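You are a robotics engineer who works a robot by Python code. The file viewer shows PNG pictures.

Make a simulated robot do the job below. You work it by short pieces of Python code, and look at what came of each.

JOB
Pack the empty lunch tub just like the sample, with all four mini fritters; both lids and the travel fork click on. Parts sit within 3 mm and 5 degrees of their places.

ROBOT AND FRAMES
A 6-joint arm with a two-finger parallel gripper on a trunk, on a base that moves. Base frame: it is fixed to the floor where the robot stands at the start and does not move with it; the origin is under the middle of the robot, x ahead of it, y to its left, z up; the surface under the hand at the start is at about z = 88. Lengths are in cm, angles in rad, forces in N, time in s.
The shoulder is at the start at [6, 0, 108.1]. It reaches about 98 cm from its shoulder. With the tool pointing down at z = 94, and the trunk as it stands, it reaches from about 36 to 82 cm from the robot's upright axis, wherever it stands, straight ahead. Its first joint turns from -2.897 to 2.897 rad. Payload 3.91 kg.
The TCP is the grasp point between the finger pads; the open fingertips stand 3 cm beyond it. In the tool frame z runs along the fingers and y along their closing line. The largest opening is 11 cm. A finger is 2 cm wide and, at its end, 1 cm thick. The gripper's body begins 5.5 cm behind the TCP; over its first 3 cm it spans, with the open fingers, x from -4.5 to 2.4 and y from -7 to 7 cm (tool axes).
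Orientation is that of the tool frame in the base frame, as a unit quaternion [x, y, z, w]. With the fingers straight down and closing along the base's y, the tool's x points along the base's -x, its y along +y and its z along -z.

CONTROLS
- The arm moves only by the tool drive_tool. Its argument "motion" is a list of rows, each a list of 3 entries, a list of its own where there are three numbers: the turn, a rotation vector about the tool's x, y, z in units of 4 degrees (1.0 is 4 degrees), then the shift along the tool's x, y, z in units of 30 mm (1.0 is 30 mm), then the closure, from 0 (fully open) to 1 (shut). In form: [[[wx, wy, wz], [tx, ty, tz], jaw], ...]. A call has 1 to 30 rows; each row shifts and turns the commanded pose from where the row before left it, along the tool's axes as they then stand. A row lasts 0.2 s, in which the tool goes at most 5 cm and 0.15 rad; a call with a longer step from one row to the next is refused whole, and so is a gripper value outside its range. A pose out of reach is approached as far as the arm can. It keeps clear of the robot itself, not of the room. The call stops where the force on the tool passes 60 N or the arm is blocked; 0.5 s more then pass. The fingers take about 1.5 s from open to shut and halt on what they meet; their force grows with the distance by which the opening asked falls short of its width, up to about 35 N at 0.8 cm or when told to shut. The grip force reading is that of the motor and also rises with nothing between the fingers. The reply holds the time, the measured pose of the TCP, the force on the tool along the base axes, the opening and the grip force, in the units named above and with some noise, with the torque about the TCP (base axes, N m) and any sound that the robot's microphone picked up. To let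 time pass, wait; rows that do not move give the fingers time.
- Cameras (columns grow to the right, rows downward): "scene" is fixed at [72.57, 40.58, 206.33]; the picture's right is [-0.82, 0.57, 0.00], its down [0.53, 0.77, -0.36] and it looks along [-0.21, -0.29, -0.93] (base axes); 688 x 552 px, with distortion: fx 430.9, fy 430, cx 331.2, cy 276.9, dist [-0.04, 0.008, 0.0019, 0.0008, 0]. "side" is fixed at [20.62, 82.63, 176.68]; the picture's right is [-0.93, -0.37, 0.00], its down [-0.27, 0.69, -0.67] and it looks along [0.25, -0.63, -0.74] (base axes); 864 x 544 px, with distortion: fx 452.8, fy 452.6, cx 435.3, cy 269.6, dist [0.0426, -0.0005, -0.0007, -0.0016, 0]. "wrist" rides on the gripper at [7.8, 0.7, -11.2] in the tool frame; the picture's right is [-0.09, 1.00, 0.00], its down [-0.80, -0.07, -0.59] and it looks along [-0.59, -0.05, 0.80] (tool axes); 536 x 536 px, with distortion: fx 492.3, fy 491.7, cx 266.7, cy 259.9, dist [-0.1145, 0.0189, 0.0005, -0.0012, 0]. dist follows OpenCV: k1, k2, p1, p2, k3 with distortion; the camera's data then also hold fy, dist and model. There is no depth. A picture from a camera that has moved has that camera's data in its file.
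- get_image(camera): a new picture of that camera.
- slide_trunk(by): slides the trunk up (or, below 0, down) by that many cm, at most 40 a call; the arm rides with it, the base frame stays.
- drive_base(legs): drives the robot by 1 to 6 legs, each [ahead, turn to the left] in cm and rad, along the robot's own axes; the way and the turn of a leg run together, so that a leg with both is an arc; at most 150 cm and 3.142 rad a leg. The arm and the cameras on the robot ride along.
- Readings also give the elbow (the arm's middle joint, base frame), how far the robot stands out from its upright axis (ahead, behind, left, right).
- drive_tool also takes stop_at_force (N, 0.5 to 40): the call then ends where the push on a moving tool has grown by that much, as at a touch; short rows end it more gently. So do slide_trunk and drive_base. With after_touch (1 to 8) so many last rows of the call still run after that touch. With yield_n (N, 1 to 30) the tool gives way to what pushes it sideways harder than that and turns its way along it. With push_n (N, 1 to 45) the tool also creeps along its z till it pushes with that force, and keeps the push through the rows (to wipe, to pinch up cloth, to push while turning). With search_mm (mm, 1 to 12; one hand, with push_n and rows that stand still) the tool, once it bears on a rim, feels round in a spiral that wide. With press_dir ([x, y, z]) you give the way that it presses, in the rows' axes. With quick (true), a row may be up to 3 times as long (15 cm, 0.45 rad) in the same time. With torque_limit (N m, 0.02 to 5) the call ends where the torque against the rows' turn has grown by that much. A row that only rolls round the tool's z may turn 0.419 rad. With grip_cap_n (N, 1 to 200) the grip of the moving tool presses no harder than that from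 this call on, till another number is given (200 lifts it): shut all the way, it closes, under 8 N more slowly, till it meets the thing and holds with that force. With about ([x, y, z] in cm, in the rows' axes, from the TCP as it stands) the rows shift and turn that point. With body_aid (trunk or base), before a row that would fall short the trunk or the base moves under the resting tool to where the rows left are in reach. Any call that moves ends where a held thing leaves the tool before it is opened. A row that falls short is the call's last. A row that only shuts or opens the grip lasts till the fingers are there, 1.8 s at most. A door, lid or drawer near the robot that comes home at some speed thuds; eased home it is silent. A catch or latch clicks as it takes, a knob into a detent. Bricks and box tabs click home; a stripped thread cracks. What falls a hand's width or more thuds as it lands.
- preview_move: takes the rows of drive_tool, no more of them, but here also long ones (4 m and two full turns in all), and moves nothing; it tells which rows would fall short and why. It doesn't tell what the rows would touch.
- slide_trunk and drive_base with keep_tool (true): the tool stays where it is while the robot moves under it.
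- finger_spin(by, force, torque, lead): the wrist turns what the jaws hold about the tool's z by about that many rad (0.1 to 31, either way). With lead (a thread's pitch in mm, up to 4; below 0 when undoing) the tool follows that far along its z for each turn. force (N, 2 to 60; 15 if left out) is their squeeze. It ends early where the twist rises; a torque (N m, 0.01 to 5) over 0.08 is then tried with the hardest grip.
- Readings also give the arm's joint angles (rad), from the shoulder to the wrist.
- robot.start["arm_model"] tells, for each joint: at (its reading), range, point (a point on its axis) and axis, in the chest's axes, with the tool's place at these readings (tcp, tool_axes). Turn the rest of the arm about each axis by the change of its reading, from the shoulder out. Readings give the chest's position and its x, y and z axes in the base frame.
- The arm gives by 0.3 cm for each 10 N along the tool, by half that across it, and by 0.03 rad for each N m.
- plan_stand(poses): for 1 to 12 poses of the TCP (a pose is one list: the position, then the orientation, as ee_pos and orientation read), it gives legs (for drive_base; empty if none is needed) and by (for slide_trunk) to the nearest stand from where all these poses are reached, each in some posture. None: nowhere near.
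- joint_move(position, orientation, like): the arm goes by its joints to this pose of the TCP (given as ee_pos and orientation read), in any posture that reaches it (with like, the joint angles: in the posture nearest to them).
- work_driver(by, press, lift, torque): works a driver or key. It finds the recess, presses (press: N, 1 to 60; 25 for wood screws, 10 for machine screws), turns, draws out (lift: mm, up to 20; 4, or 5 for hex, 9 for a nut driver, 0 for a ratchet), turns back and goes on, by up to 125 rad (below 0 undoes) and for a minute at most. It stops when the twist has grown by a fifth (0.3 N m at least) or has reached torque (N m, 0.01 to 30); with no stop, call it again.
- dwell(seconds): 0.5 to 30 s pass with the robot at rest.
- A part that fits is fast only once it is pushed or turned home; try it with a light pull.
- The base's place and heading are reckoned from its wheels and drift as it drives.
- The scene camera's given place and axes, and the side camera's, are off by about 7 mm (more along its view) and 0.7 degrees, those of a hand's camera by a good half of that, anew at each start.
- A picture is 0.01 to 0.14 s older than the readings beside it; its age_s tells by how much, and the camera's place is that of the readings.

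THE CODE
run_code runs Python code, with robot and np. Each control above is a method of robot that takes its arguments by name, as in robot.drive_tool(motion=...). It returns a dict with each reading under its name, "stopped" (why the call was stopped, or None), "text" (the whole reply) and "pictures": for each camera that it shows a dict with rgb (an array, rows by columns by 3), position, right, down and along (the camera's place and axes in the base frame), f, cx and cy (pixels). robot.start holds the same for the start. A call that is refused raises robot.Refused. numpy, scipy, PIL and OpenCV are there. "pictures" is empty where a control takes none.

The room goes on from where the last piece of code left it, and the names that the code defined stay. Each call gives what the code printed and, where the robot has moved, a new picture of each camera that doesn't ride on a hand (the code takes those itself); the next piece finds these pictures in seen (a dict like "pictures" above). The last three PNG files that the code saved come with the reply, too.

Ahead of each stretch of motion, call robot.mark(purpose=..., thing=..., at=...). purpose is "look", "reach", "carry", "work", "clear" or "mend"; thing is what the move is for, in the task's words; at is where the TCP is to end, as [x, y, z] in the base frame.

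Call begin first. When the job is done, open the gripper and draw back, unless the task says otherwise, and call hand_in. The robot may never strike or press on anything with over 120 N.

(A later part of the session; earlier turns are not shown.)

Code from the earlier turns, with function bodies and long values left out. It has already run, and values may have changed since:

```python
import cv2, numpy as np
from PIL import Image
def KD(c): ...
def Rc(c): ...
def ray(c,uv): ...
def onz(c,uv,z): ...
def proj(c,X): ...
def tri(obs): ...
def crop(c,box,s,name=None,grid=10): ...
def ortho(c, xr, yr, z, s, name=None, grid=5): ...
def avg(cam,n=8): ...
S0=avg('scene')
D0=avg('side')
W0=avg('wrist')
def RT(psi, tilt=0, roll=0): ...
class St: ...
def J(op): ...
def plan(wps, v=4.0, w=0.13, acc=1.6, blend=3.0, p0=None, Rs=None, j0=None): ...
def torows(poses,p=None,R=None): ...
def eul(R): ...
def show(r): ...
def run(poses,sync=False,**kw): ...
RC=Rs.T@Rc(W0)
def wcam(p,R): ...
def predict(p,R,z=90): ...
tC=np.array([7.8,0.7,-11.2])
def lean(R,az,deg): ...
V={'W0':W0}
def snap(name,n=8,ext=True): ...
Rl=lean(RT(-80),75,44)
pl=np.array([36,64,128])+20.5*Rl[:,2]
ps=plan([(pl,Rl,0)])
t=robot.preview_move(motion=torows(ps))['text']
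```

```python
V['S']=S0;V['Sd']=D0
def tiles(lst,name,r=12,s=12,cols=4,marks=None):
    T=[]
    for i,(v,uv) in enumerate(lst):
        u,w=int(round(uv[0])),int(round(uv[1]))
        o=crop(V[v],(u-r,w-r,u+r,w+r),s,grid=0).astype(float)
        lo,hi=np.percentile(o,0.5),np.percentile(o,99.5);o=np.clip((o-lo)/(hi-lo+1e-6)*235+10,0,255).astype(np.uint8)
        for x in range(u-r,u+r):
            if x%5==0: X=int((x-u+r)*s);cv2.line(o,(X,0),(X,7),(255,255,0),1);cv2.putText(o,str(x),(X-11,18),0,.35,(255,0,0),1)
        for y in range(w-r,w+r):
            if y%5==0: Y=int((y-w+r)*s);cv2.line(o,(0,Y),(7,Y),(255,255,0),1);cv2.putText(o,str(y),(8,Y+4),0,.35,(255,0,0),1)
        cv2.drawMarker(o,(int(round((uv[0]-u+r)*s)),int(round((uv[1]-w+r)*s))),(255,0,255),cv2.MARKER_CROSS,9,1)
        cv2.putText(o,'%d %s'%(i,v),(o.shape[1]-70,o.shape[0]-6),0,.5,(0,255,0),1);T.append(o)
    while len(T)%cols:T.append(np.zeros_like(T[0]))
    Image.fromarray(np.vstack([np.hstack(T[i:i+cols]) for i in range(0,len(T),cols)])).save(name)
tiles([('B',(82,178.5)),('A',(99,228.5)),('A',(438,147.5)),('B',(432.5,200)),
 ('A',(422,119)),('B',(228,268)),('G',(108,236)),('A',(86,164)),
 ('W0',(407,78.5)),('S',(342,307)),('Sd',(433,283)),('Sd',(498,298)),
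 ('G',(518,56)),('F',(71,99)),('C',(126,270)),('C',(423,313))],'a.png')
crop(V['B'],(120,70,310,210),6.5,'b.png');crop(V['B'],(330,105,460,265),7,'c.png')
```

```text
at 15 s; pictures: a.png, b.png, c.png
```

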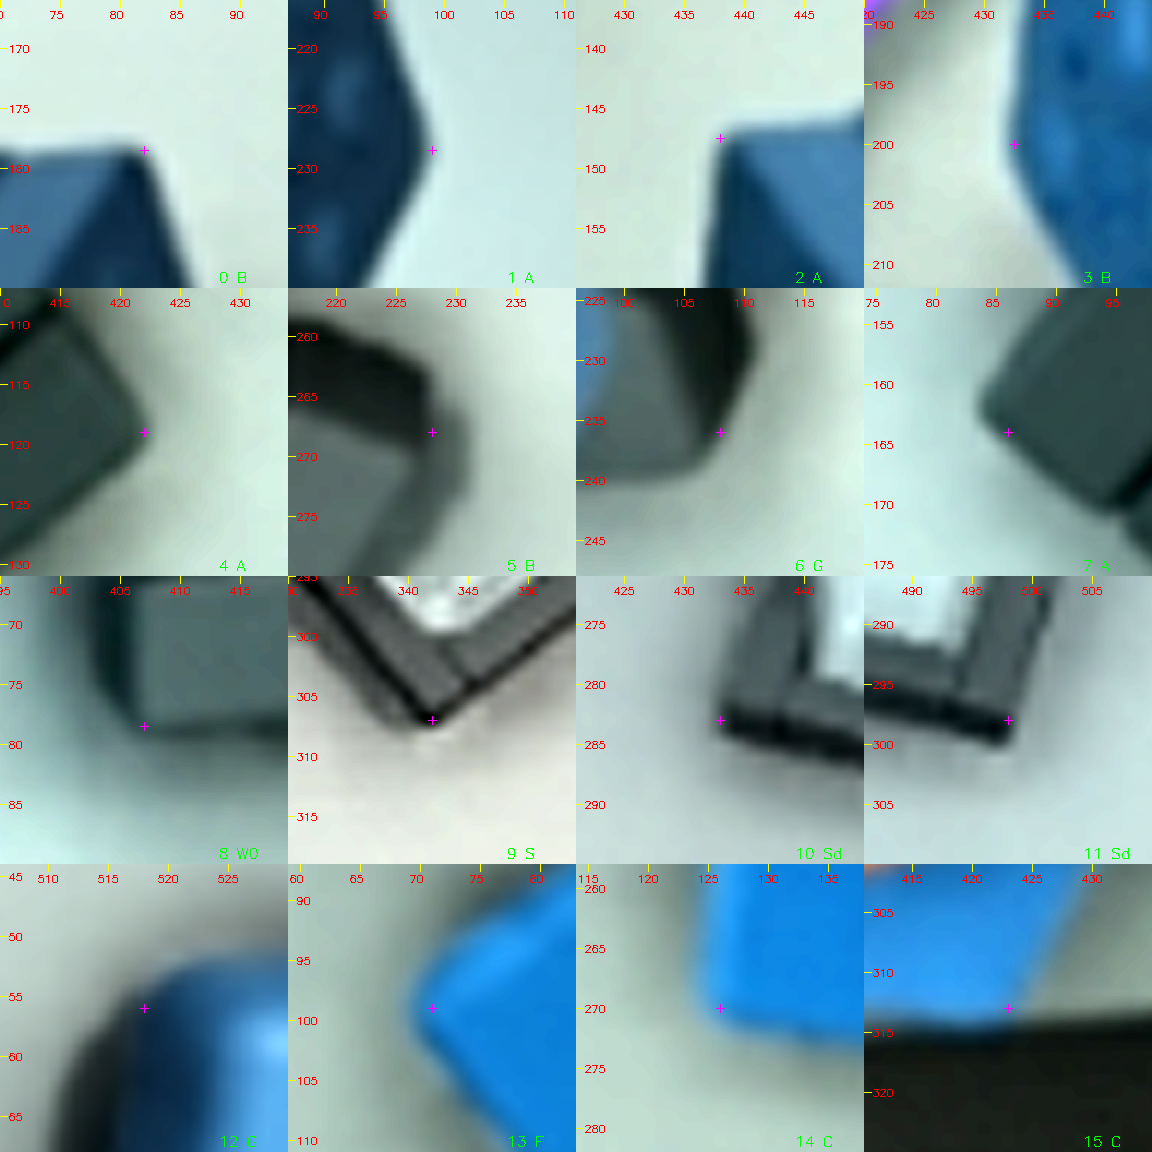

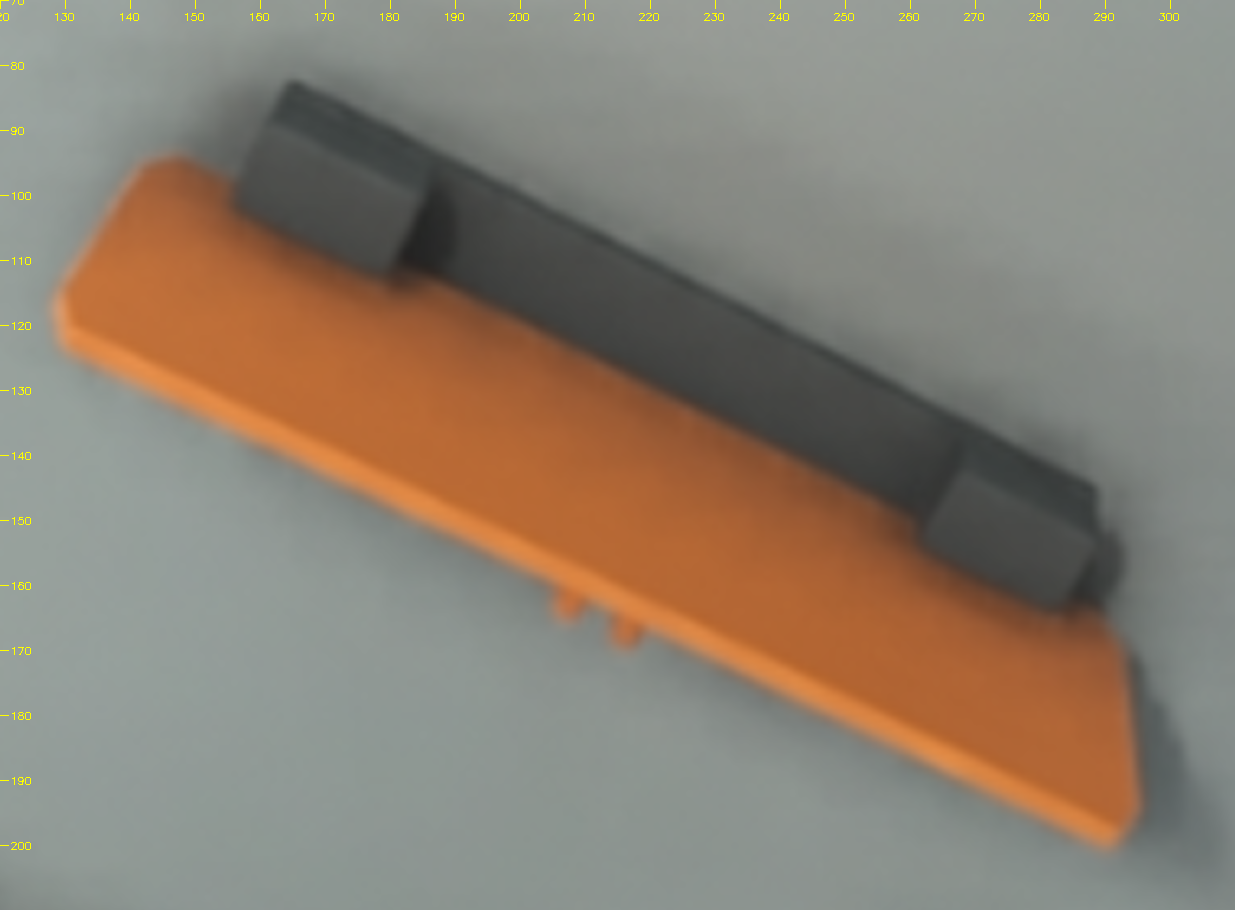

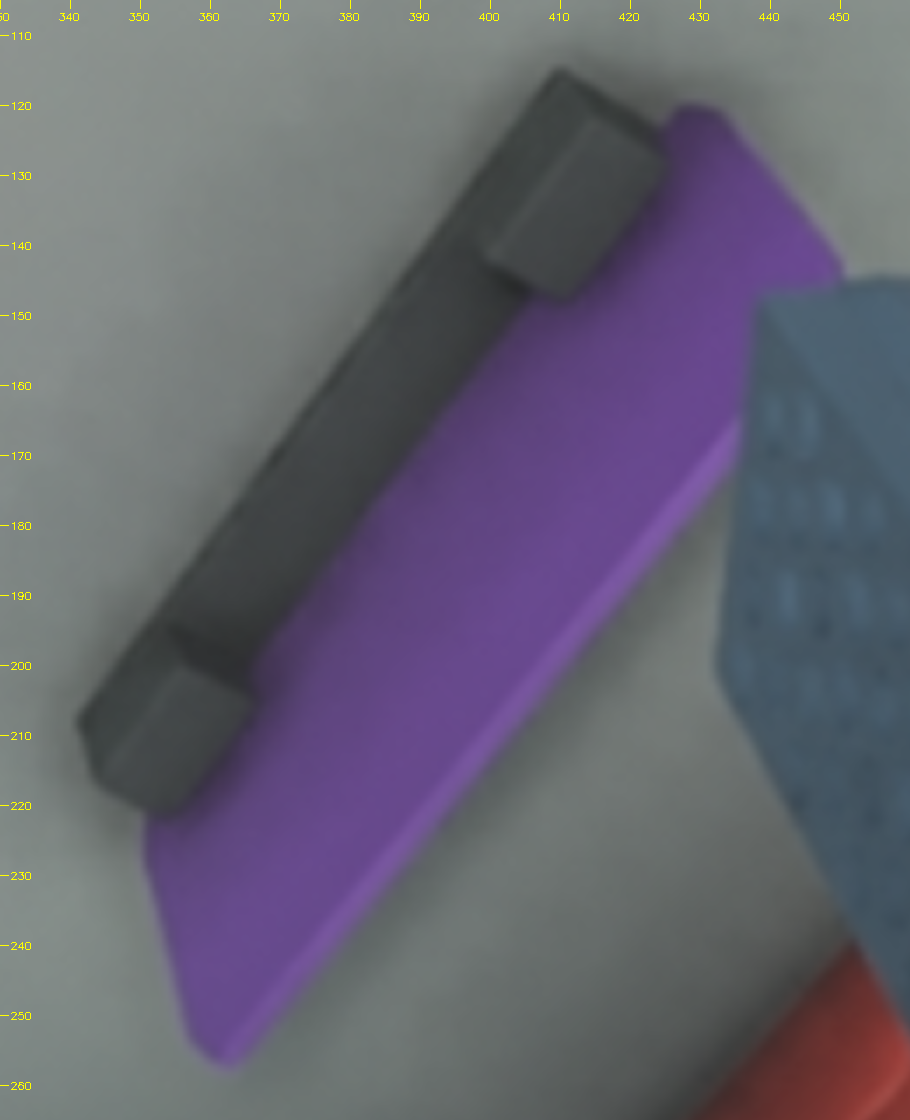

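```python
from scipy.ndimage import map_coordinates, gaussian_filter1d
from scipy.spatial import ConvexHull
PV={};PR={}
def par(**kw):
    for k,v in kw.items():
        v,s=v if isinstance(v,tuple) else (v,3.)
        PV[k]=float(v);PR[k]=(float(v),s)
class Rec(dict):
    def __init__(s,d): s.d=d;s.used=set()
    def __getitem__(s,k): s.used.add(k);return s.d[k]
def rv(p,pre): return cv2.Rodrigues(np.radians([p[pre+'rx'],p[pre+'ry'],p[pre+'rz']]))[0]
def tv(p,pre): return np.array([p[pre+'tx'],p[pre+'ty'],p[pre+'tz']])
def par6(pre,st_,sr): par(**{pre+k:(0,st_) for k in ['tx','ty','tz']},**{pre+k:(0,sr) for k in ['rx','ry','rz']})
par6('he_',0.35,0.35);par6('sc_',0.7,0.7);par6('sd_',0.7,0.7)
def kind(v): return {536:'w',688:'sc_',864:'sd_'}[V[v]['rgb'].shape[1]]
def toolpose(v,p=None):
    c=V[v]
    if 'Rt' not in c:
        c['Rt']=Rc(c)@RC.T;c['pt']=c['position']-c['Rt']@tC
    if v+'.tx' not in PV: par6(v+'.',0.03,0.05)
    p=PV if p is None else p
    return c['pt']+tv(p,v+'.'),rv(p,v+'.')@c['Rt']
def cam(v,p=None):
    p=PV if p is None else p;c=V[v];k=kind(v)
    if k=='w':
        pt,Rt=toolpose(v,p);o=pt+Rt@(tC+tv(p,'he_'));M=Rt@rv(p,'he_')@RC
    else:
        if 'M' not in c:c['M']=Rc(c)
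        o=c['position']+tv(p,k);M=rv(p,k)@c['M']
    d={a:c[a] for a in ['f','fy','cx','cy','dist','rgb']};d.update(position=o,right=M[:,0],down=M[:,1],along=M[:,2]);return d
def Rz(a): a=np.radians(a);return np.array([[np.cos(a),-np.sin(a),0],[np.sin(a),np.cos(a),0],[0,0,1]])
def Rx(a): a=np.radians(a);return np.array([[1,0,0],[0,np.cos(a),-np.sin(a)],[0,np.sin(a),np.cos(a)]])
def Ry(a): a=np.radians(a);return np.array([[np.cos(a),0,np.sin(a)],[0,1,0],[-np.sin(a),0,np.cos(a)]])
def put(X,x,y,z=0,a=0): return np.array(X)@Rz(a).T+[x,y,z]
def box(L,W,z0,z1,x=0,y=0): return np.array([[x+a*L/2,y+b*W/2,z] for z in (z0,z1) for a,b in ((1,1),(-1,1),(-1,-1),(1,-1))])
TH=np.linspace(0,2*np.pi,48,endpoint=False);CS=np.c_[np.cos(TH),np.sin(TH)]
def rev(prof): return np.vstack([np.c_[r*CS,np.full(48,z)] for r,z in prof])
def rrect(L,W,r,z):
    o=[]
    for k,(a,b) in enumerate(((1,1),(-1,1),(-1,-1),(1,-1))):
        t=np.radians(90*k+np.linspace(0,90,7));o.append(np.c_[a*(L/2-r)+r*np.cos(t),b*(W/2-r)+r*np.sin(t),np.full(7,z)])
    return np.vstack(o)
def plate(L,H,t,c):
    o=[(L/2-c,0),(L/2,c),(L/2,H-c),(L/2-c,H)];o+=[(-a,b) for a,b in o[::-1]]
    return np.array([[a,y,b] for y in(-t/2,t/2) for a,b in o])
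PART={}
def part(name,fn,col,views,occ=(),thr=3,sig=0.35,lines=None,keep=None): PART[name]=dict(fn=fn,col=col,views=list(views),occ=list(occ),thr=thr,sig=sig,lines=lines,keep=keep)
def verts(n,p,v):
    f=PART[n]['fn'];return f(p,v) if f.__code__.co_argcount-len(f.__defaults__ or ())==2 else f(p)
def outline(n,v,step=2.5):
    c=cam(v);X=verts(n,PV,v);Y=(X-c['position'])@Rc(c)
    if Y[:,2].min()<1: return None
    q=Y[:,:2]/Y[:,2:]
    ln=PART[n]['lines']
    if isinstance(ln,dict): ln=ln.get(v)
    if ln is None: h=ConvexHull(q).vertices;I,Jx=h,np.roll(h,-1)
    else: I,Jx=np.array(ln).T
    L=np.linalg.norm(q[Jx]-q[I],axis=1)*c['f'];S=np.r_[0,np.cumsum(L)]
    s=np.arange(step/2,S[-1],step);k=np.searchsorted(S,s)-1;t=((s-S[k])/L[k])[:,None];i,j=I[k],Jx[k]
    Z=X[i]*(1-t)+X[j]*t;uv=proj(c,Z).reshape(-1,2);d=proj(c,Z+1e-3*(X[j]-X[i])).reshape(-1,2)-uv;d/=np.linalg.norm(d,axis=1,keepdims=True)
    Yz=(Z-c['position'])@Rc(c);ok=np.linalg.norm(Yz[:,:2]/Yz[:,2:],axis=1)<1.2
    return i[ok],j[ok],t[ok],uv[ok],np.c_[d[:,1],-d[:,0]][ok]
gm=np.zeros((536,536),np.uint8)
for poly in ([(0,342),(536,304),(536,536),(0,536)],[(0,232),(28,222),(45,192),(62,178),(82,178),(99,229),(47,342),(0,342)],[(438,146),(465,144),(480,156),(498,185),(522,189),(536,203),(536,306),(490,310),(432,202)]):
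    cv2.fillPoly(gm,[np.array(poly,np.int32)],1)
def edges(n,v,rng):
    P_=PART[n];o=outline(n,v,2.5 if kind(v)=='w' else 1.5)
    if o is None or len(o[0])==0:return None
    i,j,t,uv,nn=o;im=V[v]['rgb'];H,W=im.shape[:2]
    m=V[v].get('mask',gm if kind(v)=='w' else np.zeros((H,W),np.uint8)).copy()
    for oc in P_['occ']:
        if isinstance(oc,tuple):
            if v not in oc[1:]:continue
            oc=oc[0]
        oo=outline(oc,v,1.)
        if oo is not None and len(oo[3])>2: cv2.fillPoly(m,[np.round(oo[3]).astype(np.int32)],1)
    m=cv2.dilate(m,np.ones((7,7) if kind(v)=='w' else (3,3),np.uint8))
    ok=(uv[:,0]>3)&(uv[:,0]<W-4)&(uv[:,1]>3)&(uv[:,1]<H-4)
    ok[ok]&=m[np.round(uv[ok,1]).astype(int),np.round(uv[ok,0]).astype(int)]==0
    if P_['keep']: ok&=P_['keep'](v,uv,nn)
    i,j,t,uv,nn=i[ok],j[ok],t[ok],uv[ok],nn[ok]
    if len(i)==0:return None
    s=np.arange(-rng-2,rng+2.01,.25);pts=uv[:,None]+nn[:,None]*s[None,:,None]
    mx,my=pts[...,0].astype(np.float32),pts[...,1].astype(np.float32)
    prof=cv2.remap(im.astype(np.float32),mx,my,cv2.INTER_CUBIC)
    g=-gaussian_filter1d(prof,2.4,axis=1,order=1,mode='nearest')*4
    col=P_['col']
    g=np.linalg.norm(g,axis=2) if col is None else g@(np.array(col)/np.linalg.norm(col))
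    g=g[:,8:-8];s=s[8:-8];k=g.argmax(1);a=np.arange(len(k));ok=(k>0)&(k<len(s)-1)&(g[a,k]>P_['thr']);k=np.clip(k,1,len(s)-2)
    d=s[k]+.25*.5*(g[a,k-1]-g[a,k+1])/(g[a,k-1]-2*g[a,k]+g[a,k+1]-1e-9)
    if ok.sum()==0:return None
    return i[ok],j[ok],t[ok],(uv+nn*d[:,None])[ok],nn[ok]
EXTRA={};E={}
def solve(parts=None,free=None,rngs=(3,2,1.5),extra=True,verbose=True,views=None):
    parts=list(PART) if parts is None else parts
    for rng in rngs:
        B=[]
        for n in parts:
            for v in PART[n]['views']:
                if views and v not in views: continue
                e=E[n,v]=edges(n,v,rng)
                if e is None:continue
                def f(p,n=n,v=v,e=e):
                    X=verts(n,p,v);i,j,t,q,nn=e
                    return ((proj(cam(v,p),X[i]*(1-t)+X[j]*t).reshape(-1,2)-q)*nn).sum(1)
                B.append(((n,v),f,PART[n]['sig']*np.sqrt(1+len(e[0])/12),max(.45,rng/4)))
        if extra:
            for k,f in EXTRA.items():
                if extra is True or k in extra: B.append((k,f,1.,4.))
        U=[]
        for b in B:
            r=Rec(PV);b[1](r);U.append([k for k in r.used if PR[k][1]>0 and (free is None or any(k.startswith(x) for x in free))])
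        keys=sorted(set(sum(U,[])));ix={k:i for i,k in enumerate(keys)}
        for it in range(3):
            H=np.diag([1/PR[k][1]**2 for k in keys]);g=np.array([(PV[k]-PR[k][0])/PR[k][1]**2 for k in keys])
            for b,u in zip(B,U):
                if not u: continue
                r=b[1](PV);Jm=np.zeros((len(r),len(u)))
                for a,k in enumerate(u):
                    PV[k]+=1e-4;Jm[:,a]=(b[1](PV)-r)/1e-4;PV[k]-=1e-4
                w=1/b[2]**2/(1+(r/b[3])**2);ii=[ix[k] for k in u]
                H[np.ix_(ii,ii)]+=Jm.T@(Jm*w[:,None]);g[ii]+=Jm.T@(w*r)
            d=-np.linalg.solve(H,g)
            for k in keys:PV[k]+=d[ix[k]]
    SD.update(zip(keys,np.sqrt(np.diag(np.linalg.inv(H)))))
    if verbose: print('; '.join('%s n%d %.2f'%('/'.join(b[0]) if isinstance(b[0],tuple) else b[0],len(b[1](PV)),np.median(abs(b[1](PV)))) for b in B))
SD={}
def pp(*pre):
    for x in pre: print('  '.join('%s=%.2f(%.2f)'%(k,PV[k],SD.get(k,0)) for k in PV if k.startswith(x)))
def over(v,bx,s,name=None,parts=None,dots=True):
    o=crop(V[v],bx,s,grid=20)
    for n in (parts or [n for n in PART if v in PART[n]['views']]):
        oo=outline(n,v,3./s)
        if oo is None:continue
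        for q in (oo[3]-bx[:2])*s:
            if 0<=q[0]<o.shape[1]-1 and 0<=q[1]<o.shape[0]-1:o[int(round(q[1])),int(round(q[0]))]=(255,0,255)
        if dots and E.get((n,v)) is not None:
            for q in (E[n,v][3]-bx[:2])*s: cv2.circle(o,(int(round(q[0])),int(round(q[1]))),1,(0,255,0),-1)
    if name:Image.fromarray(o).save(name)
    return o
# coarse start from hand-picked points
pts={'T1':[('A',(422.5,119.3)),('B',(226.8,270.3)),('G',(106.7,239)),('S',(342,306.7)),('Sd',(433,281.5))],
'T2':[('A',(83.3,163)),('Sd',(517.5,234.3))],'T3':[('W0',(406.5,78.7)),('S',(292.7,248.5))],'T4':[('S',(386.7,273.5)),('Sd',(498.5,297.5))],
'ring':[('A',(206.6,120)),('S',(345.3,251.2)),('Sd',(490.8,257.2))],
'B1':[('F',(70,99.5)),('C',(125,271)),('S',(433,361)),('G',(524,55))],'B2':[('C',(423,314)),('S',(348.3,432.5))],
'f1':[('F',(206,74)),('C',(178.5,179)),('S',(451.3,399.2)),('Sd',(403,425))],'f2':[('F',(384.5,81)),('C',(296,67.5)),('S',(459.7,449.2)),('Sd',(348.5,466))],
'f3':[('F',(391,243)),('S',(408.3,467.7)),('Sd',(299,420.5))],'f4':[('C',(406,279)),('S',(373.3,436.6)),('Sd',(317,370))],
'fk':[('W0',(331,60.5)),('A',(163,290.5)),('S',(287,229)),('Sd',(473.7,210.3))],
'L1':[('W0',(110,173)),('S',(223.7,191.2)),('Sd',(468.5,160.7))],'L2':[('W0',(252,156)),('S',(249,224.3)),('Sd',(456,187))],'L3':[('W0',(274.5,313)),('S',(189.5,262)),('Sd',(392,173.7))],'L4':[('W0',(161,323)),('S',(164.7,227.5)),('Sd',(409,149))]}
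for k,ob in pts.items():
    X,e=tri([(V[v],uv) for v,uv in ob]);par(**{'P'+k+a:(X[i],10) for i,a in enumerate('xyz')})
    EXTRA['P'+k]=lambda p,k=k,ob=ob:np.concatenate([proj(cam(v,p),[p['P'+k+a] for a in 'xyz'])-uv for v,uv in ob])/0.7
for v in ['W0','A','B','C','D','F','G']:toolpose(v)
solve([],rngs=(1,1));pp('he_','sc_','sd_',*['P'+k for k in pts])
ct=wcam([0,0,0],np.eye(3))
print(proj(ct,[[1,-5.5,3],[-1,-5.5,3],[1,5.5,3],[-1,5.5,3]]))
```

```text
PT1 n10 0.36; PT2 n4 0.02; PT3 n4 0.22; PT4 n4 0.25; Pring n6 0.11; PB1 n8 0.18; PB2 n4 0.15; Pf1 n8 0.72; Pf2 n8 0.31; Pf3 n6 0.09; Pf4 n6 0.18; Pfk n8 0.33; PL1 n6 0.21; PL2 n6 0.13; PL3 n6 0.37; PL4 n6 0.07
he_tx=-0.39(0.17)  he_ty=0.34(0.18)  he_tz=0.10(0.29)  he_rx=-0.26(0.24)  he_ry=0.02(0.23)  he_rz=0.46(0.13)
sc_tx=-0.09(0.58)  sc_ty=0.43(0.55)  sc_tz=0.59(0.39)  sc_rx=0.00(0.25)  sc_ry=-0.02(0.28)  sc_rz=-0.49(0.16)
sd_tx=0.08(0.49)  sd_ty=-0.08(0.32)  sd_tz=0.16(0.47)  sd_rx=0.60(0.22)  sd_ry=-0.53(0.30)  sd_rz=-0.39(0.12)
PT1x=49.20(0.10)  PT1y=13.45(0.08)  PT1z=89.14(0.31)
PT2x=33.49(0.14)  PT2y=-10.97(0.53)  PT2z=88.98(0.85)
PT3x=50.27(0.13)  PT3y=-9.84(0.13)  PT3z=89.16(0.43)
PT4x=32.30(0.17)  PT4y=12.65(0.27)  PT4z=89.00(0.53)
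Pringx=37.93(0.12)  Pringy=-0.28(0.17)  Pringz=88.56(0.47)
PB1x=37.92(0.09)  PB1y=40.41(0.09)  PB1z=88.86(0.30)
PB2x=67.74(0.17)  PB2y=41.89(0.16)  PB2z=88.90(0.41)
Pf1x=40.89(0.09)  Pf1y=50.77(0.11)  Pf1z=90.26(0.43)
Pf2x=47.12(0.10)  Pf2y=61.45(0.08)  Pf2z=90.28(0.43)
Pf3x=60.46(0.18)  Pf3y=57.24(0.08)  Pf3z=90.15(0.41)
Pf4x=63.10(0.16)  Pf4y=46.29(0.14)  Pf4z=90.31(0.41)
Pfkx=48.15(0.10)  Pfky=-16.74(0.11)  Pfkz=88.60(0.32)
PL1x=57.26(0.19)  PL1y=-39.81(0.20)  PL1z=88.78(0.48)
PL2x=56.80(0.16)  PL2y=-24.92(0.12)  PL2z=88.98(0.41)
PL3x=78.18(0.21)  PL3y=-24.47(0.14)  PL3z=88.98(0.40)
PL4x=78.71(0.25)  PL4y=-39.20(0.19)  PL4z=88.82(0.43)
[[ 95.74733656 181.12374786]
 [111.87001036 232.17763801]
 [437.84950191 154.41698052]
 [431.49419726 208.88702322]]
at 15 s; pictures: none, as the robot has not moved
```

```python
par(fg_o=(5.5,.1),fg_z=(3,.1),fg_w=(1,.1))
def tcam(p=None):
    p=PV if p is None else p;M=rv(p,'he_')@RC;c={k:W0[k] for k in ['f','fy','cx','cy','dist']};c.update(position=tC+tv(p,'he_'),right=M[:,0],down=M[:,1],along=M[:,2]);return c
EXTRA['fing']=lambda p:((proj(tcam(p),[[a*p['fg_w'],b*p['fg_o'],p['fg_z']] for b in(-1,1) for a in(1,-1)])-[(82,178.2),(99.2,228.3),(438,146.8),(432,200.5)])/0.7).ravel()
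par(zt=(88,1))
par(bd_x=52.2,bd_y=53.6,bd_a=2.7,bd_L=30,bd_W=25,bd_h=(.9,.5))
par(fr_R=(2.75,.3),fr_H=(1.4,.4),fr_r=(2.45,.15),fr_c=(.3,.1))
for i in range(1,5): par(**{'f%d_x'%i:PV['Pf%dx'%i],'f%d_y'%i:PV['Pf%dy'%i]})
def frit(p,n=1): return rev([(p['fr_r'],0),(p['fr_R'],p['fr_c']),(p['fr_R'],n*p['fr_H']-p['fr_c']),(p['fr_r'],n*p['fr_H'])])
zb=lambda p:p['zt']+p['bd_h']
X,e=tri([(cam('F'),(128.5,130.5)),(cam('C'),(170.5,261)),(cam('S'),(434,379)),(cam('Sd'),(412.5,391))]);print('egg',X,e)
par(eg_x=X[0],eg_y=X[1],eg_r=(2.1,.3),eg_h=(2.7,.5),eg_k=(0,.1),eg_z=(2.6,.5))
def egg(p):
    t=np.linspace(-1.4,1.4,17);return rev(zip(p['eg_r']*np.cos(t)*(1-p['eg_k']*np.sin(t)),np.maximum(0,p['eg_z']+p['eg_h']*np.sin(t))))
X,e=tri([(cam('F'),(265,198.5)),(cam('C'),(297,225)),(cam('S'),(422.5,419.5))]);print('cup',X,e)
par(cu_x=X[0],cu_y=X[1],cu_a=(26,5),cu_L=(8.9,.5),cu_W=(5.2,.5),cu_H=(3.4,.5),cu_r=(1.1,.3),cu_d=(0,.2))
def cup(p): return np.vstack([rrect(p['cu_L'],p['cu_W'],p['cu_r'],p['cu_H']),rrect(p['cu_L']-2*p['cu_d'],p['cu_W']-2*p['cu_d'],p['cu_r']-p['cu_d'],0)])
ex=['S','Sd']
for i in range(1,5): part('f%d'%i,lambda p,i=i:put(frit(p),p['f%d_x'%i],p['f%d_y'%i],zb(p)),(1,-.2,-.8),['C','F']+ex)
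part('egg',lambda p:put(egg(p),p['eg_x'],p['eg_y'],zb(p)),(1,1,.5),['C','F']+ex)
part('cup',lambda p:put(cup(p),p['cu_x'],p['cu_y'],zb(p),p['cu_a']),(.2,.7,-1),['C','F']+ex)
part('board',lambda p:put(box(p['bd_L'],p['bd_W'],0,p['bd_h']),p['bd_x'],p['bd_y'],p['zt'],p['bd_a']),(-1,0,1),['B','C','F','G']+ex,occ=['egg','f1','f4'],sig=.8)
for nm,ob in dict(o1=[('B',(130.5,122)),('G',(248,47))],o2=[('B',(291,199)),('G',(274,263))],r=[('B',(212,166)),('G',(254,167))],p1=[('B',(362.5,256.5)),('Sd',(389.5,291.5)),('S',(343.3,347))],p2=[('F',(133,325)),('S',(369,381)),('Sd',(371,327))]).items(): print(nm,tri([(cam(v),uv) for v,uv in ob]))
solve(['f1','f2','f3','f4','egg','cup','board'],rngs=(5,3,2));pp('he_','fg_','zt','bd_','fr_','f1','f2','f3','f4','eg_','cu_')
over('C',(110,10,460,320),3.5,'a.png');over('F',(60,10,440,330),3.3,'b.png')
```

```text
egg [41.56116893 44.15942112 91.6879059 ] [array([1.4, 0.5]), array([-0.2, -0.2]), array([-0. ,  0.1]), array([ 0.5, -0.3])]
cup [50.62143473 50.19483044 92.28229374] [array([-0.1,  0.6]), array([ 0. , -0.7]), array([ 0. , -0.1])]
o1 (array([35.94787456, 24.56299927, 93.88044772]), [array([-0.5, -0.8]), array([-0.6,  1.2])])
o2 (array([48.50037852, 25.19901041, 93.88415789]), [array([-0.1, -0.6]), array([-0.4,  0.6])])
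r (array([42.27248284, 24.39342574, 93.57785072]), [array([-0.4, -1. ]), array([-0.8,  1.3])])
p1 (array([56.28602508, 23.74340211, 93.8453272 ]), [array([-1. , -0.5]), array([-0.4, -0.2]), array([0.1, 0. ])])
p2 (array([55.8691451 , 34.46286213, 93.56387447]), [array([1.2, 1. ]), array([ 0. , -1.3]), array([-0.7,  0.8])])
f1/C n86 0.22; f1/F n108 0.20; f1/S n47 0.31; f1/Sd n61 0.19; f2/C n104 0.16; f2/F n107 0.14; f2/S n50 0.18; f2/Sd n66 0.16; f3/C n56 0.17; f3/F n80 0.10; f3/S n50 0.09; f3/Sd n61 0.25; f4/C n73 0.11; f4/F n46 0.15; f4/S n48 0.05; f4/Sd n54 0.26; egg/C n69 0.15; egg/F n83 0.17; egg/S n36 0.10; egg/Sd n46 0.13; cup/C n136 0.22; cup/F n144 0.19; cup/S n73 0.41; cup/Sd n94 0.16; board/B n61 0.11; board/C n374 0.27; board/F n288 0.26; board/G n50 0.13; board/S n291 0.43; board/Sd n351 0.15; PT1 n10 0.42; PT2 n4 0.11; PT3 n4 0.22; PT4 n4 0.46; Pring n6 0.14; PB1 n8 0.47; PB2 n4 0.18; Pf1 n8 0.67; Pf2 n8 0.44; Pf3 n6 0.22; Pf4 n6 0.28; Pfk n8 0.49; PL1 n6 0.24; PL2 n6 0.12; PL3 n6 0.42; PL4 n6 0.06; fing n8 0.19
he_tx=-0.24(0.07)  he_ty=0.16(0.03)  he_tz=0.18(0.14)  he_rx=-0.35(0.09)  he_ry=-0.32(0.10)  he_rz=0.35(0.07)
fg_o=5.64(0.05)  fg_z=3.00(0.09)  fg_w=0.97(0.01)
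zt=88.14(0.16)
bd_x=52.18(0.06)  bd_y=53.44(0.05)  bd_a=2.81(0.12)  bd_L=29.95(0.08)  bd_W=24.94(0.05)  bd_h=0.90(0.15)
fr_R=2.80(0.01)  fr_H=1.59(0.11)  fr_r=2.50(0.07)  fr_c=0.35(0.06)
f1_x=40.90(0.05)  f1_y=50.66(0.05)
f2_x=47.18(0.05)  f2_y=61.24(0.05)
f3_x=60.51(0.06)  f3_y=57.08(0.05)
f4_x=63.16(0.07)  f4_y=46.12(0.05)
eg_x=41.54(0.05)  eg_y=43.91(0.05)  eg_r=2.15(0.01)  eg_h=2.85(0.05)  eg_k=0.07(0.04)  eg_z=2.58(0.12)
cu_x=50.68(0.05)  cu_y=49.99(0.05)  cu_a=24.58(0.24)  cu_L=9.39(0.04)  cu_W=5.31(0.05)  cu_H=3.27(0.08)  cu_r=1.32(0.06)  cu_d=0.45(0.03)
at 15 s; pictures: a.png, b.png
```

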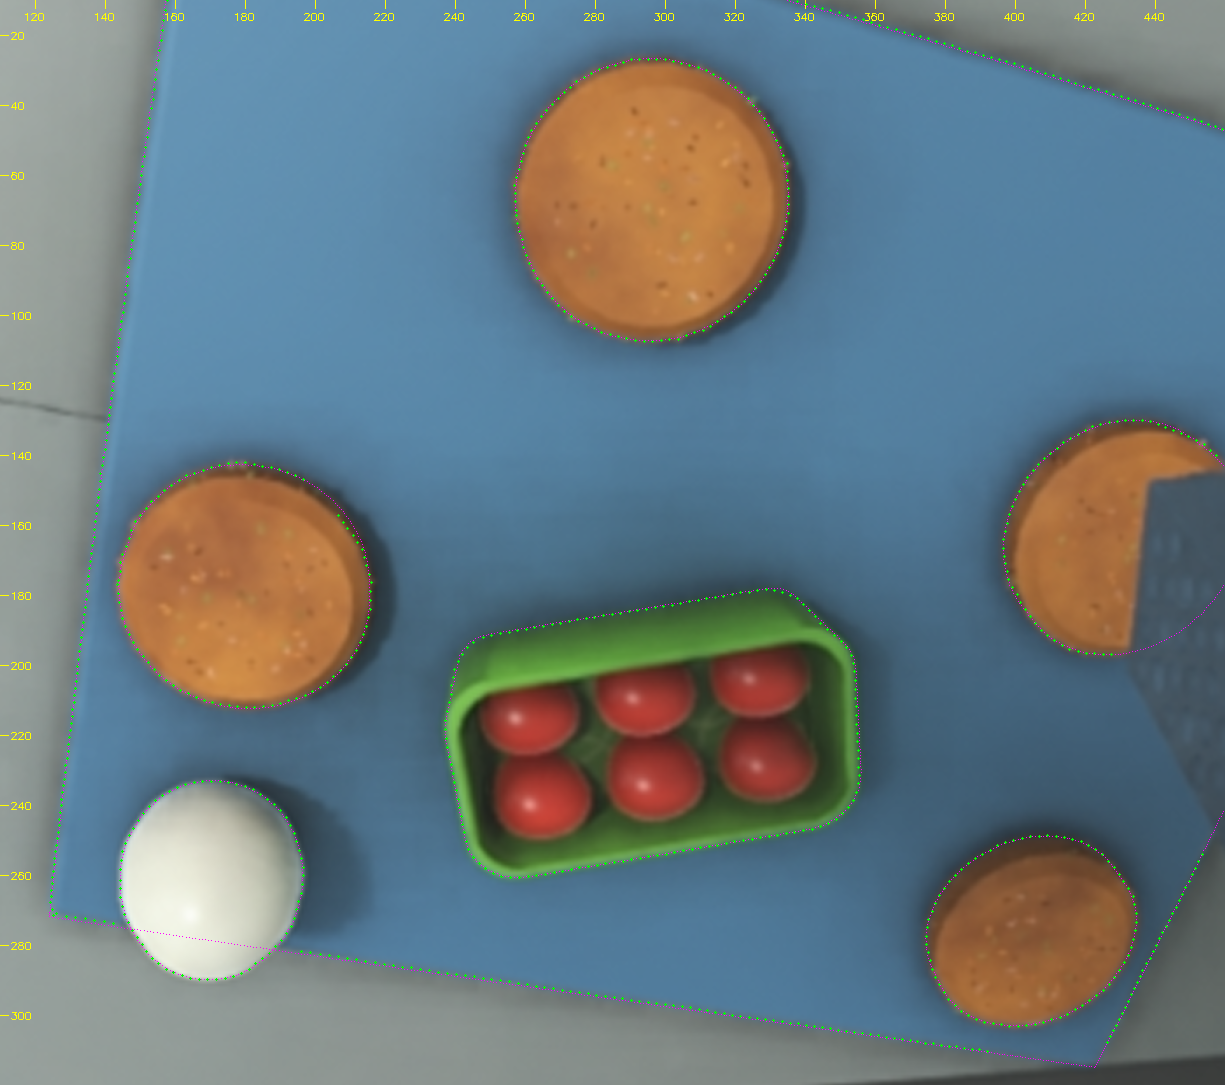

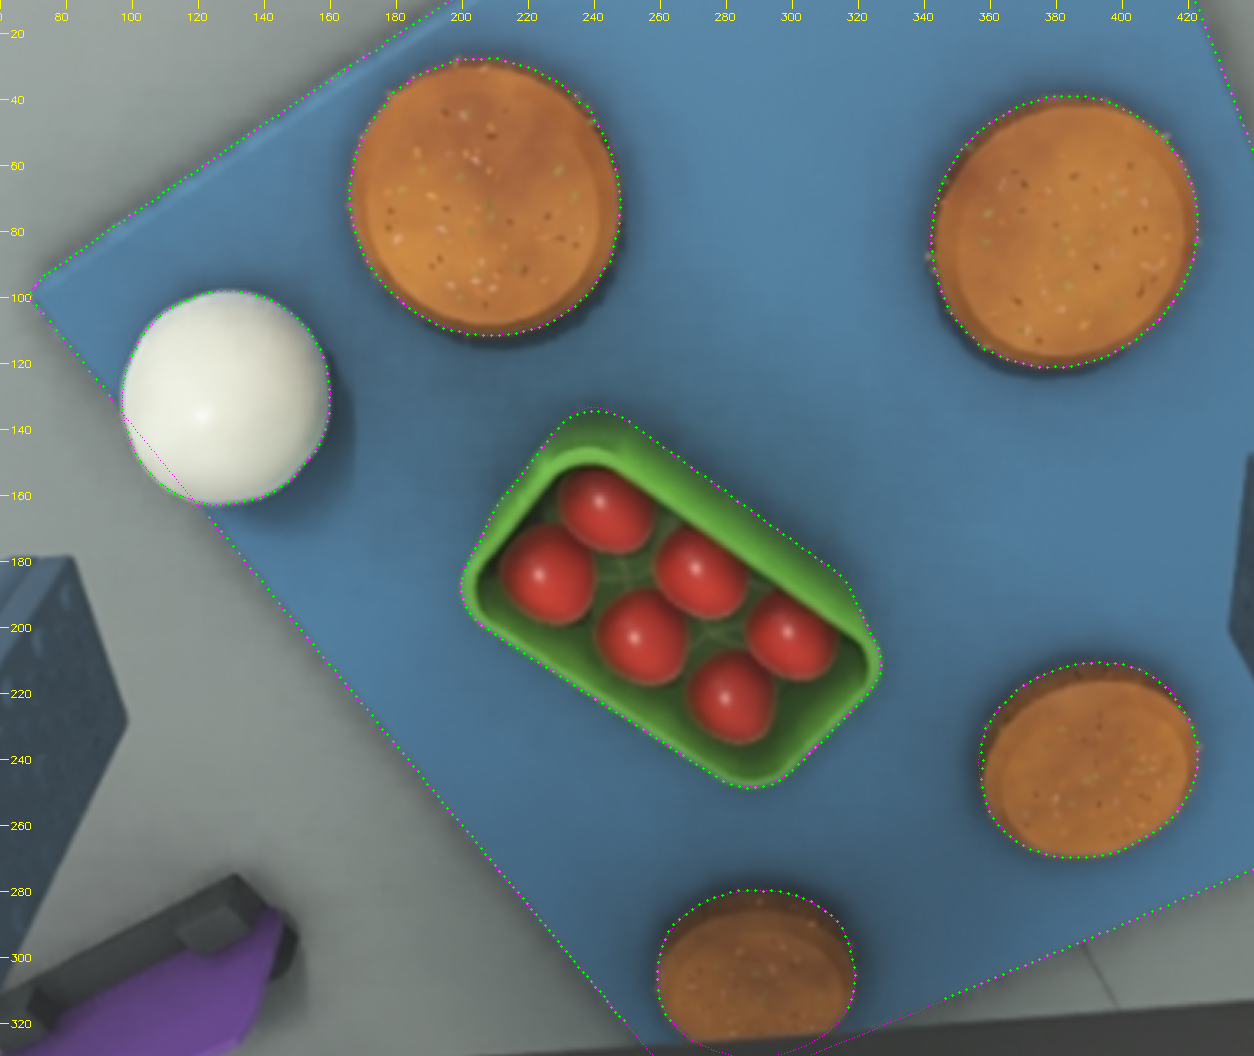

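```python
for k in ['Pf1','Pf2','Pf3','Pf4','PB1','PB2']:EXTRA.pop(k,None)
par(od_x=42.25,od_y=24.95,od_a=2.8,od_L=(13.3,.5),dv_H=(5.3,.5),dv_t=(.3,.1),dv_c=(.4,.15),dv_z=(.4,.2),od_l=(0,1.5),pd_x=55.95,pd_y=29.1,pd_a=92.8,pd_L=(11.5,.5),pd_l=(0,1.5),od_rx=(0,.3),od_rs=(.4,.2),od_rt=(.3,.1),od_rd=(.5,.2),od_rh=(5,.5))
part('od',lambda p:put(plate(p['od_L'],p['dv_H'],p['dv_t'],p['dv_c'])@Rx(p['od_l']).T,p['od_x'],p['od_y'],p['zt']+p['dv_z'],p['od_a']),(1,-.2,-.8),['B','G']+ex,occ=[('ob1','B','Sd','S','G'),('ob2','B','Sd','S','G'),('or1','B','G','S'),('or2','B','G','S')])
part('pd',lambda p:put(plate(p['pd_L'],p['dv_H'],p['dv_t'],p['dv_c'])@Rx(p['pd_l']).T,p['pd_x'],p['pd_y'],p['zt']+p['dv_z'],p['pd_a']),(.3,-1,.7),['B','G','F']+ex,occ=['pb1','pb2'])
for k,s in ((1,-1),(2,1)):
    part('ob%d'%k,lambda p,s=s:put(box(2,1.2,0,1.6,s*4.7,.85),p['od_x'],p['od_y'],p['zt'],p['od_a']),None,[])
    part('pb%d'%k,lambda p,s=s:put(box(2,1.2,0,1.6,s*4.15,.85),p['pd_x'],p['pd_y'],p['zt'],p['pd_a']),None,[])
    part('or%d'%k,lambda p,s=s:put(box(p['od_rt'],p['od_rd'],.3,p['od_rh'],p['od_rx']+s*p['od_rs'],-p['dv_t']/2-p['od_rd']/2),p['od_x'],p['od_y'],p['zt']+p['dv_z'],p['od_a']),None,[])
par(tb_x=41.3,tb_y=1.35,tb_a=-87.2,fm_x=41.3,fm_y=1.35,fm_a=-87.2,fm_L=23.4,fm_W=16.9,fm_h=(1.1,.4))
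part('frame',lambda p:put(box(p['fm_L'],p['fm_W'],0,p['fm_h']),p['fm_x'],p['fm_y'],p['zt'],p['fm_a']),(-1,-1,-1),['W0','A','B','G']+ex,occ=['tub'],thr=6)
par(tb_L=(20.6,.5),tb_W=(14,.5),tb_H=(6.8,.7),tb_r=(.7,.3))
def TB(p,X): return put(X,p['tb_x'],p['tb_y'],p['zt'],p['tb_a'])
def toTB(X,pre='tb_'): return (np.array(X)-[PV[pre+'x'],PV[pre+'y'],PV['zt']])@Rz(PV[pre+'a'])
part('tub',lambda p:TB(p,np.vstack([rrect(p['tb_L'],p['tb_W'],p['tb_r'],z) for z in (p['tb_H'],1.2)])),None,[])
solve(['f1','f2','f3','f4','egg','cup','board','od','pd','frame'],rngs=(4,3,2));pp('he_','fg_','zt','od_','pd_','dv_','fm_')
for nm,ob in dict(c1=[('A',(219.5,289.5)),('S',(298.7,240.5)),('Sd',(463.3,212.3)),('W0',(443,79))],c2=[('A',(411,146)),('S',(342.5,300.5)),('Sd',(440.5,263.5))],c3=[('A',(91,194)),('S',(336.3,214.7)),('Sd',(512,222))],
   rib=[('A',(164.5,234)),('S',(319,230.7)),('Sd',(487,221.5))],rib2=[('A',(319.5,200)),('Sd',(452,245)),('S',(325.7,272.3))],rib3=[('A',(201.3,84)),('S',(360.2,246.7))]).items():
    X,e=tri([(cam(v),uv) for v,uv in ob]);print(nm,X,toTB(X),e)
tiles([('A',(204,76)),('A',(169,219)),('A',(317,186)),('A',(219,272)),('A',(396,135)),('A',(105,183))],'a.png',r=24,s=9,cols=3)
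over('B',(120,70,460,270),3.7,'b.png');over('G',(200,10,420,330),3.7,'c.png')
```

```text
f1/C n85 0.21; f1/F n108 0.23; f1/S n47 0.36; f1/Sd n61 0.20; f2/C n104 0.15; f2/F n107 0.16; f2/S n50 0.23; f2/Sd n66 0.16; f3/C n55 0.17; f3/F n80 0.12; f3/S n50 0.11; f3/Sd n61 0.23; f4/C n73 0.11; f4/F n46 0.13; f4/S n48 0.05; f4/Sd n54 0.22; egg/C n69 0.15; egg/F n83 0.18; egg/S n36 0.07; egg/Sd n46 0.11; cup/C n136 0.21; cup/F n144 0.20; cup/S n73 0.41; cup/Sd n93 0.15; board/B n60 0.24; board/C n373 0.34; board/F n288 0.24; board/G n51 0.20; board/S n291 0.34; board/Sd n351 0.20; od/B n128 0.09; od/G n142 0.12; od/S n44 0.28; od/Sd n75 0.08; pd/B n97 0.10; pd/G n45 0.15; pd/F n34 0.12; pd/S n35 0.46; pd/Sd n55 0.12; frame/W0 n51 0.11; frame/A n172 0.11; frame/B n64 0.07; frame/G n114 0.08; frame/S n95 0.12; frame/Sd n105 0.11; PT1 n10 0.26; PT2 n4 0.09; PT3 n4 0.19; PT4 n4 0.48; Pring n6 0.17; Pfk n8 0.28; PL1 n6 0.22; PL2 n6 0.17; PL3 n6 0.49; PL4 n6 0.10; fing n8 0.48
he_tx=-0.27(0.06)  he_ty=0.14(0.03)  he_tz=0.25(0.12)  he_rx=-0.32(0.08)  he_ry=-0.33(0.07)  he_rz=0.22(0.05)
fg_o=5.61(0.04)  fg_z=2.99(0.09)  fg_w=0.96(0.01)
zt=88.09(0.14)
od_x=42.18(0.05)  od_y=24.78(0.04)  od_a=3.07(0.10)  od_L=13.14(0.04)  od_l=0.28(0.28)  od_rx=0.00(0.00)  od_rs=0.40(0.00)  od_rt=0.30(0.00)  od_rd=0.50(0.00)  od_rh=5.00(0.00)
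pd_x=55.95(0.05)  pd_y=29.01(0.04)  pd_a=93.08(0.18)  pd_L=11.37(0.03)  pd_l=0.33(0.34)
dv_H=5.49(0.05)  dv_t=0.30(0.03)  dv_c=0.53(0.05)  dv_z=0.32(0.05)
fm_x=41.38(0.05)  fm_y=1.25(0.04)  fm_a=-86.94(0.07)  fm_L=23.52(0.05)  fm_W=17.07(0.05)  fm_h=1.16(0.10)
c1 [48.75570732 -8.49069194 94.68345727] [10.19315309  6.9660907   6.59321242] [array([0.3, 2.7]), array([0.6, 0.7]), array([0.2, 0. ]), array([-1.5, -0.9])]
c2 [48.32900185 11.94461706 93.78429805] [-10.23860342   7.53815479   5.6940532 ] [array([ 5.9, -0.6]), array([-0.6, -4.4]), array([-2.2,  2.8])]
c3 [35.12952899 -9.19229201 94.86974246] [10.22827987 -6.67809285  6.77949761] [array([-0. ,  1.4]), array([0. , 0.5]), array([0.5, 0. ])]
rib [41.86445841 -8.48130742 93.44786559] [9.84714385 0.08352742 5.35762074] [array([-0.1,  1.1]), array([0. , 0.2]), array([0.2, 0.2])]
rib2 [47.76500568  3.37390865 93.30716587] [-1.70567834  6.55615482  5.21692102] [array([0.4, 1.2]), array([0.1, 0.4]), array([ 0. , -0.1])]
rib3 [34.91836743  2.60015455 93.00941207] [-1.56040332 -6.31294402  4.91916723] [array([-0.8,  1. ]), array([0.2, 0.2])]
at 15 s; pictures: a.png, b.png, c.png
```

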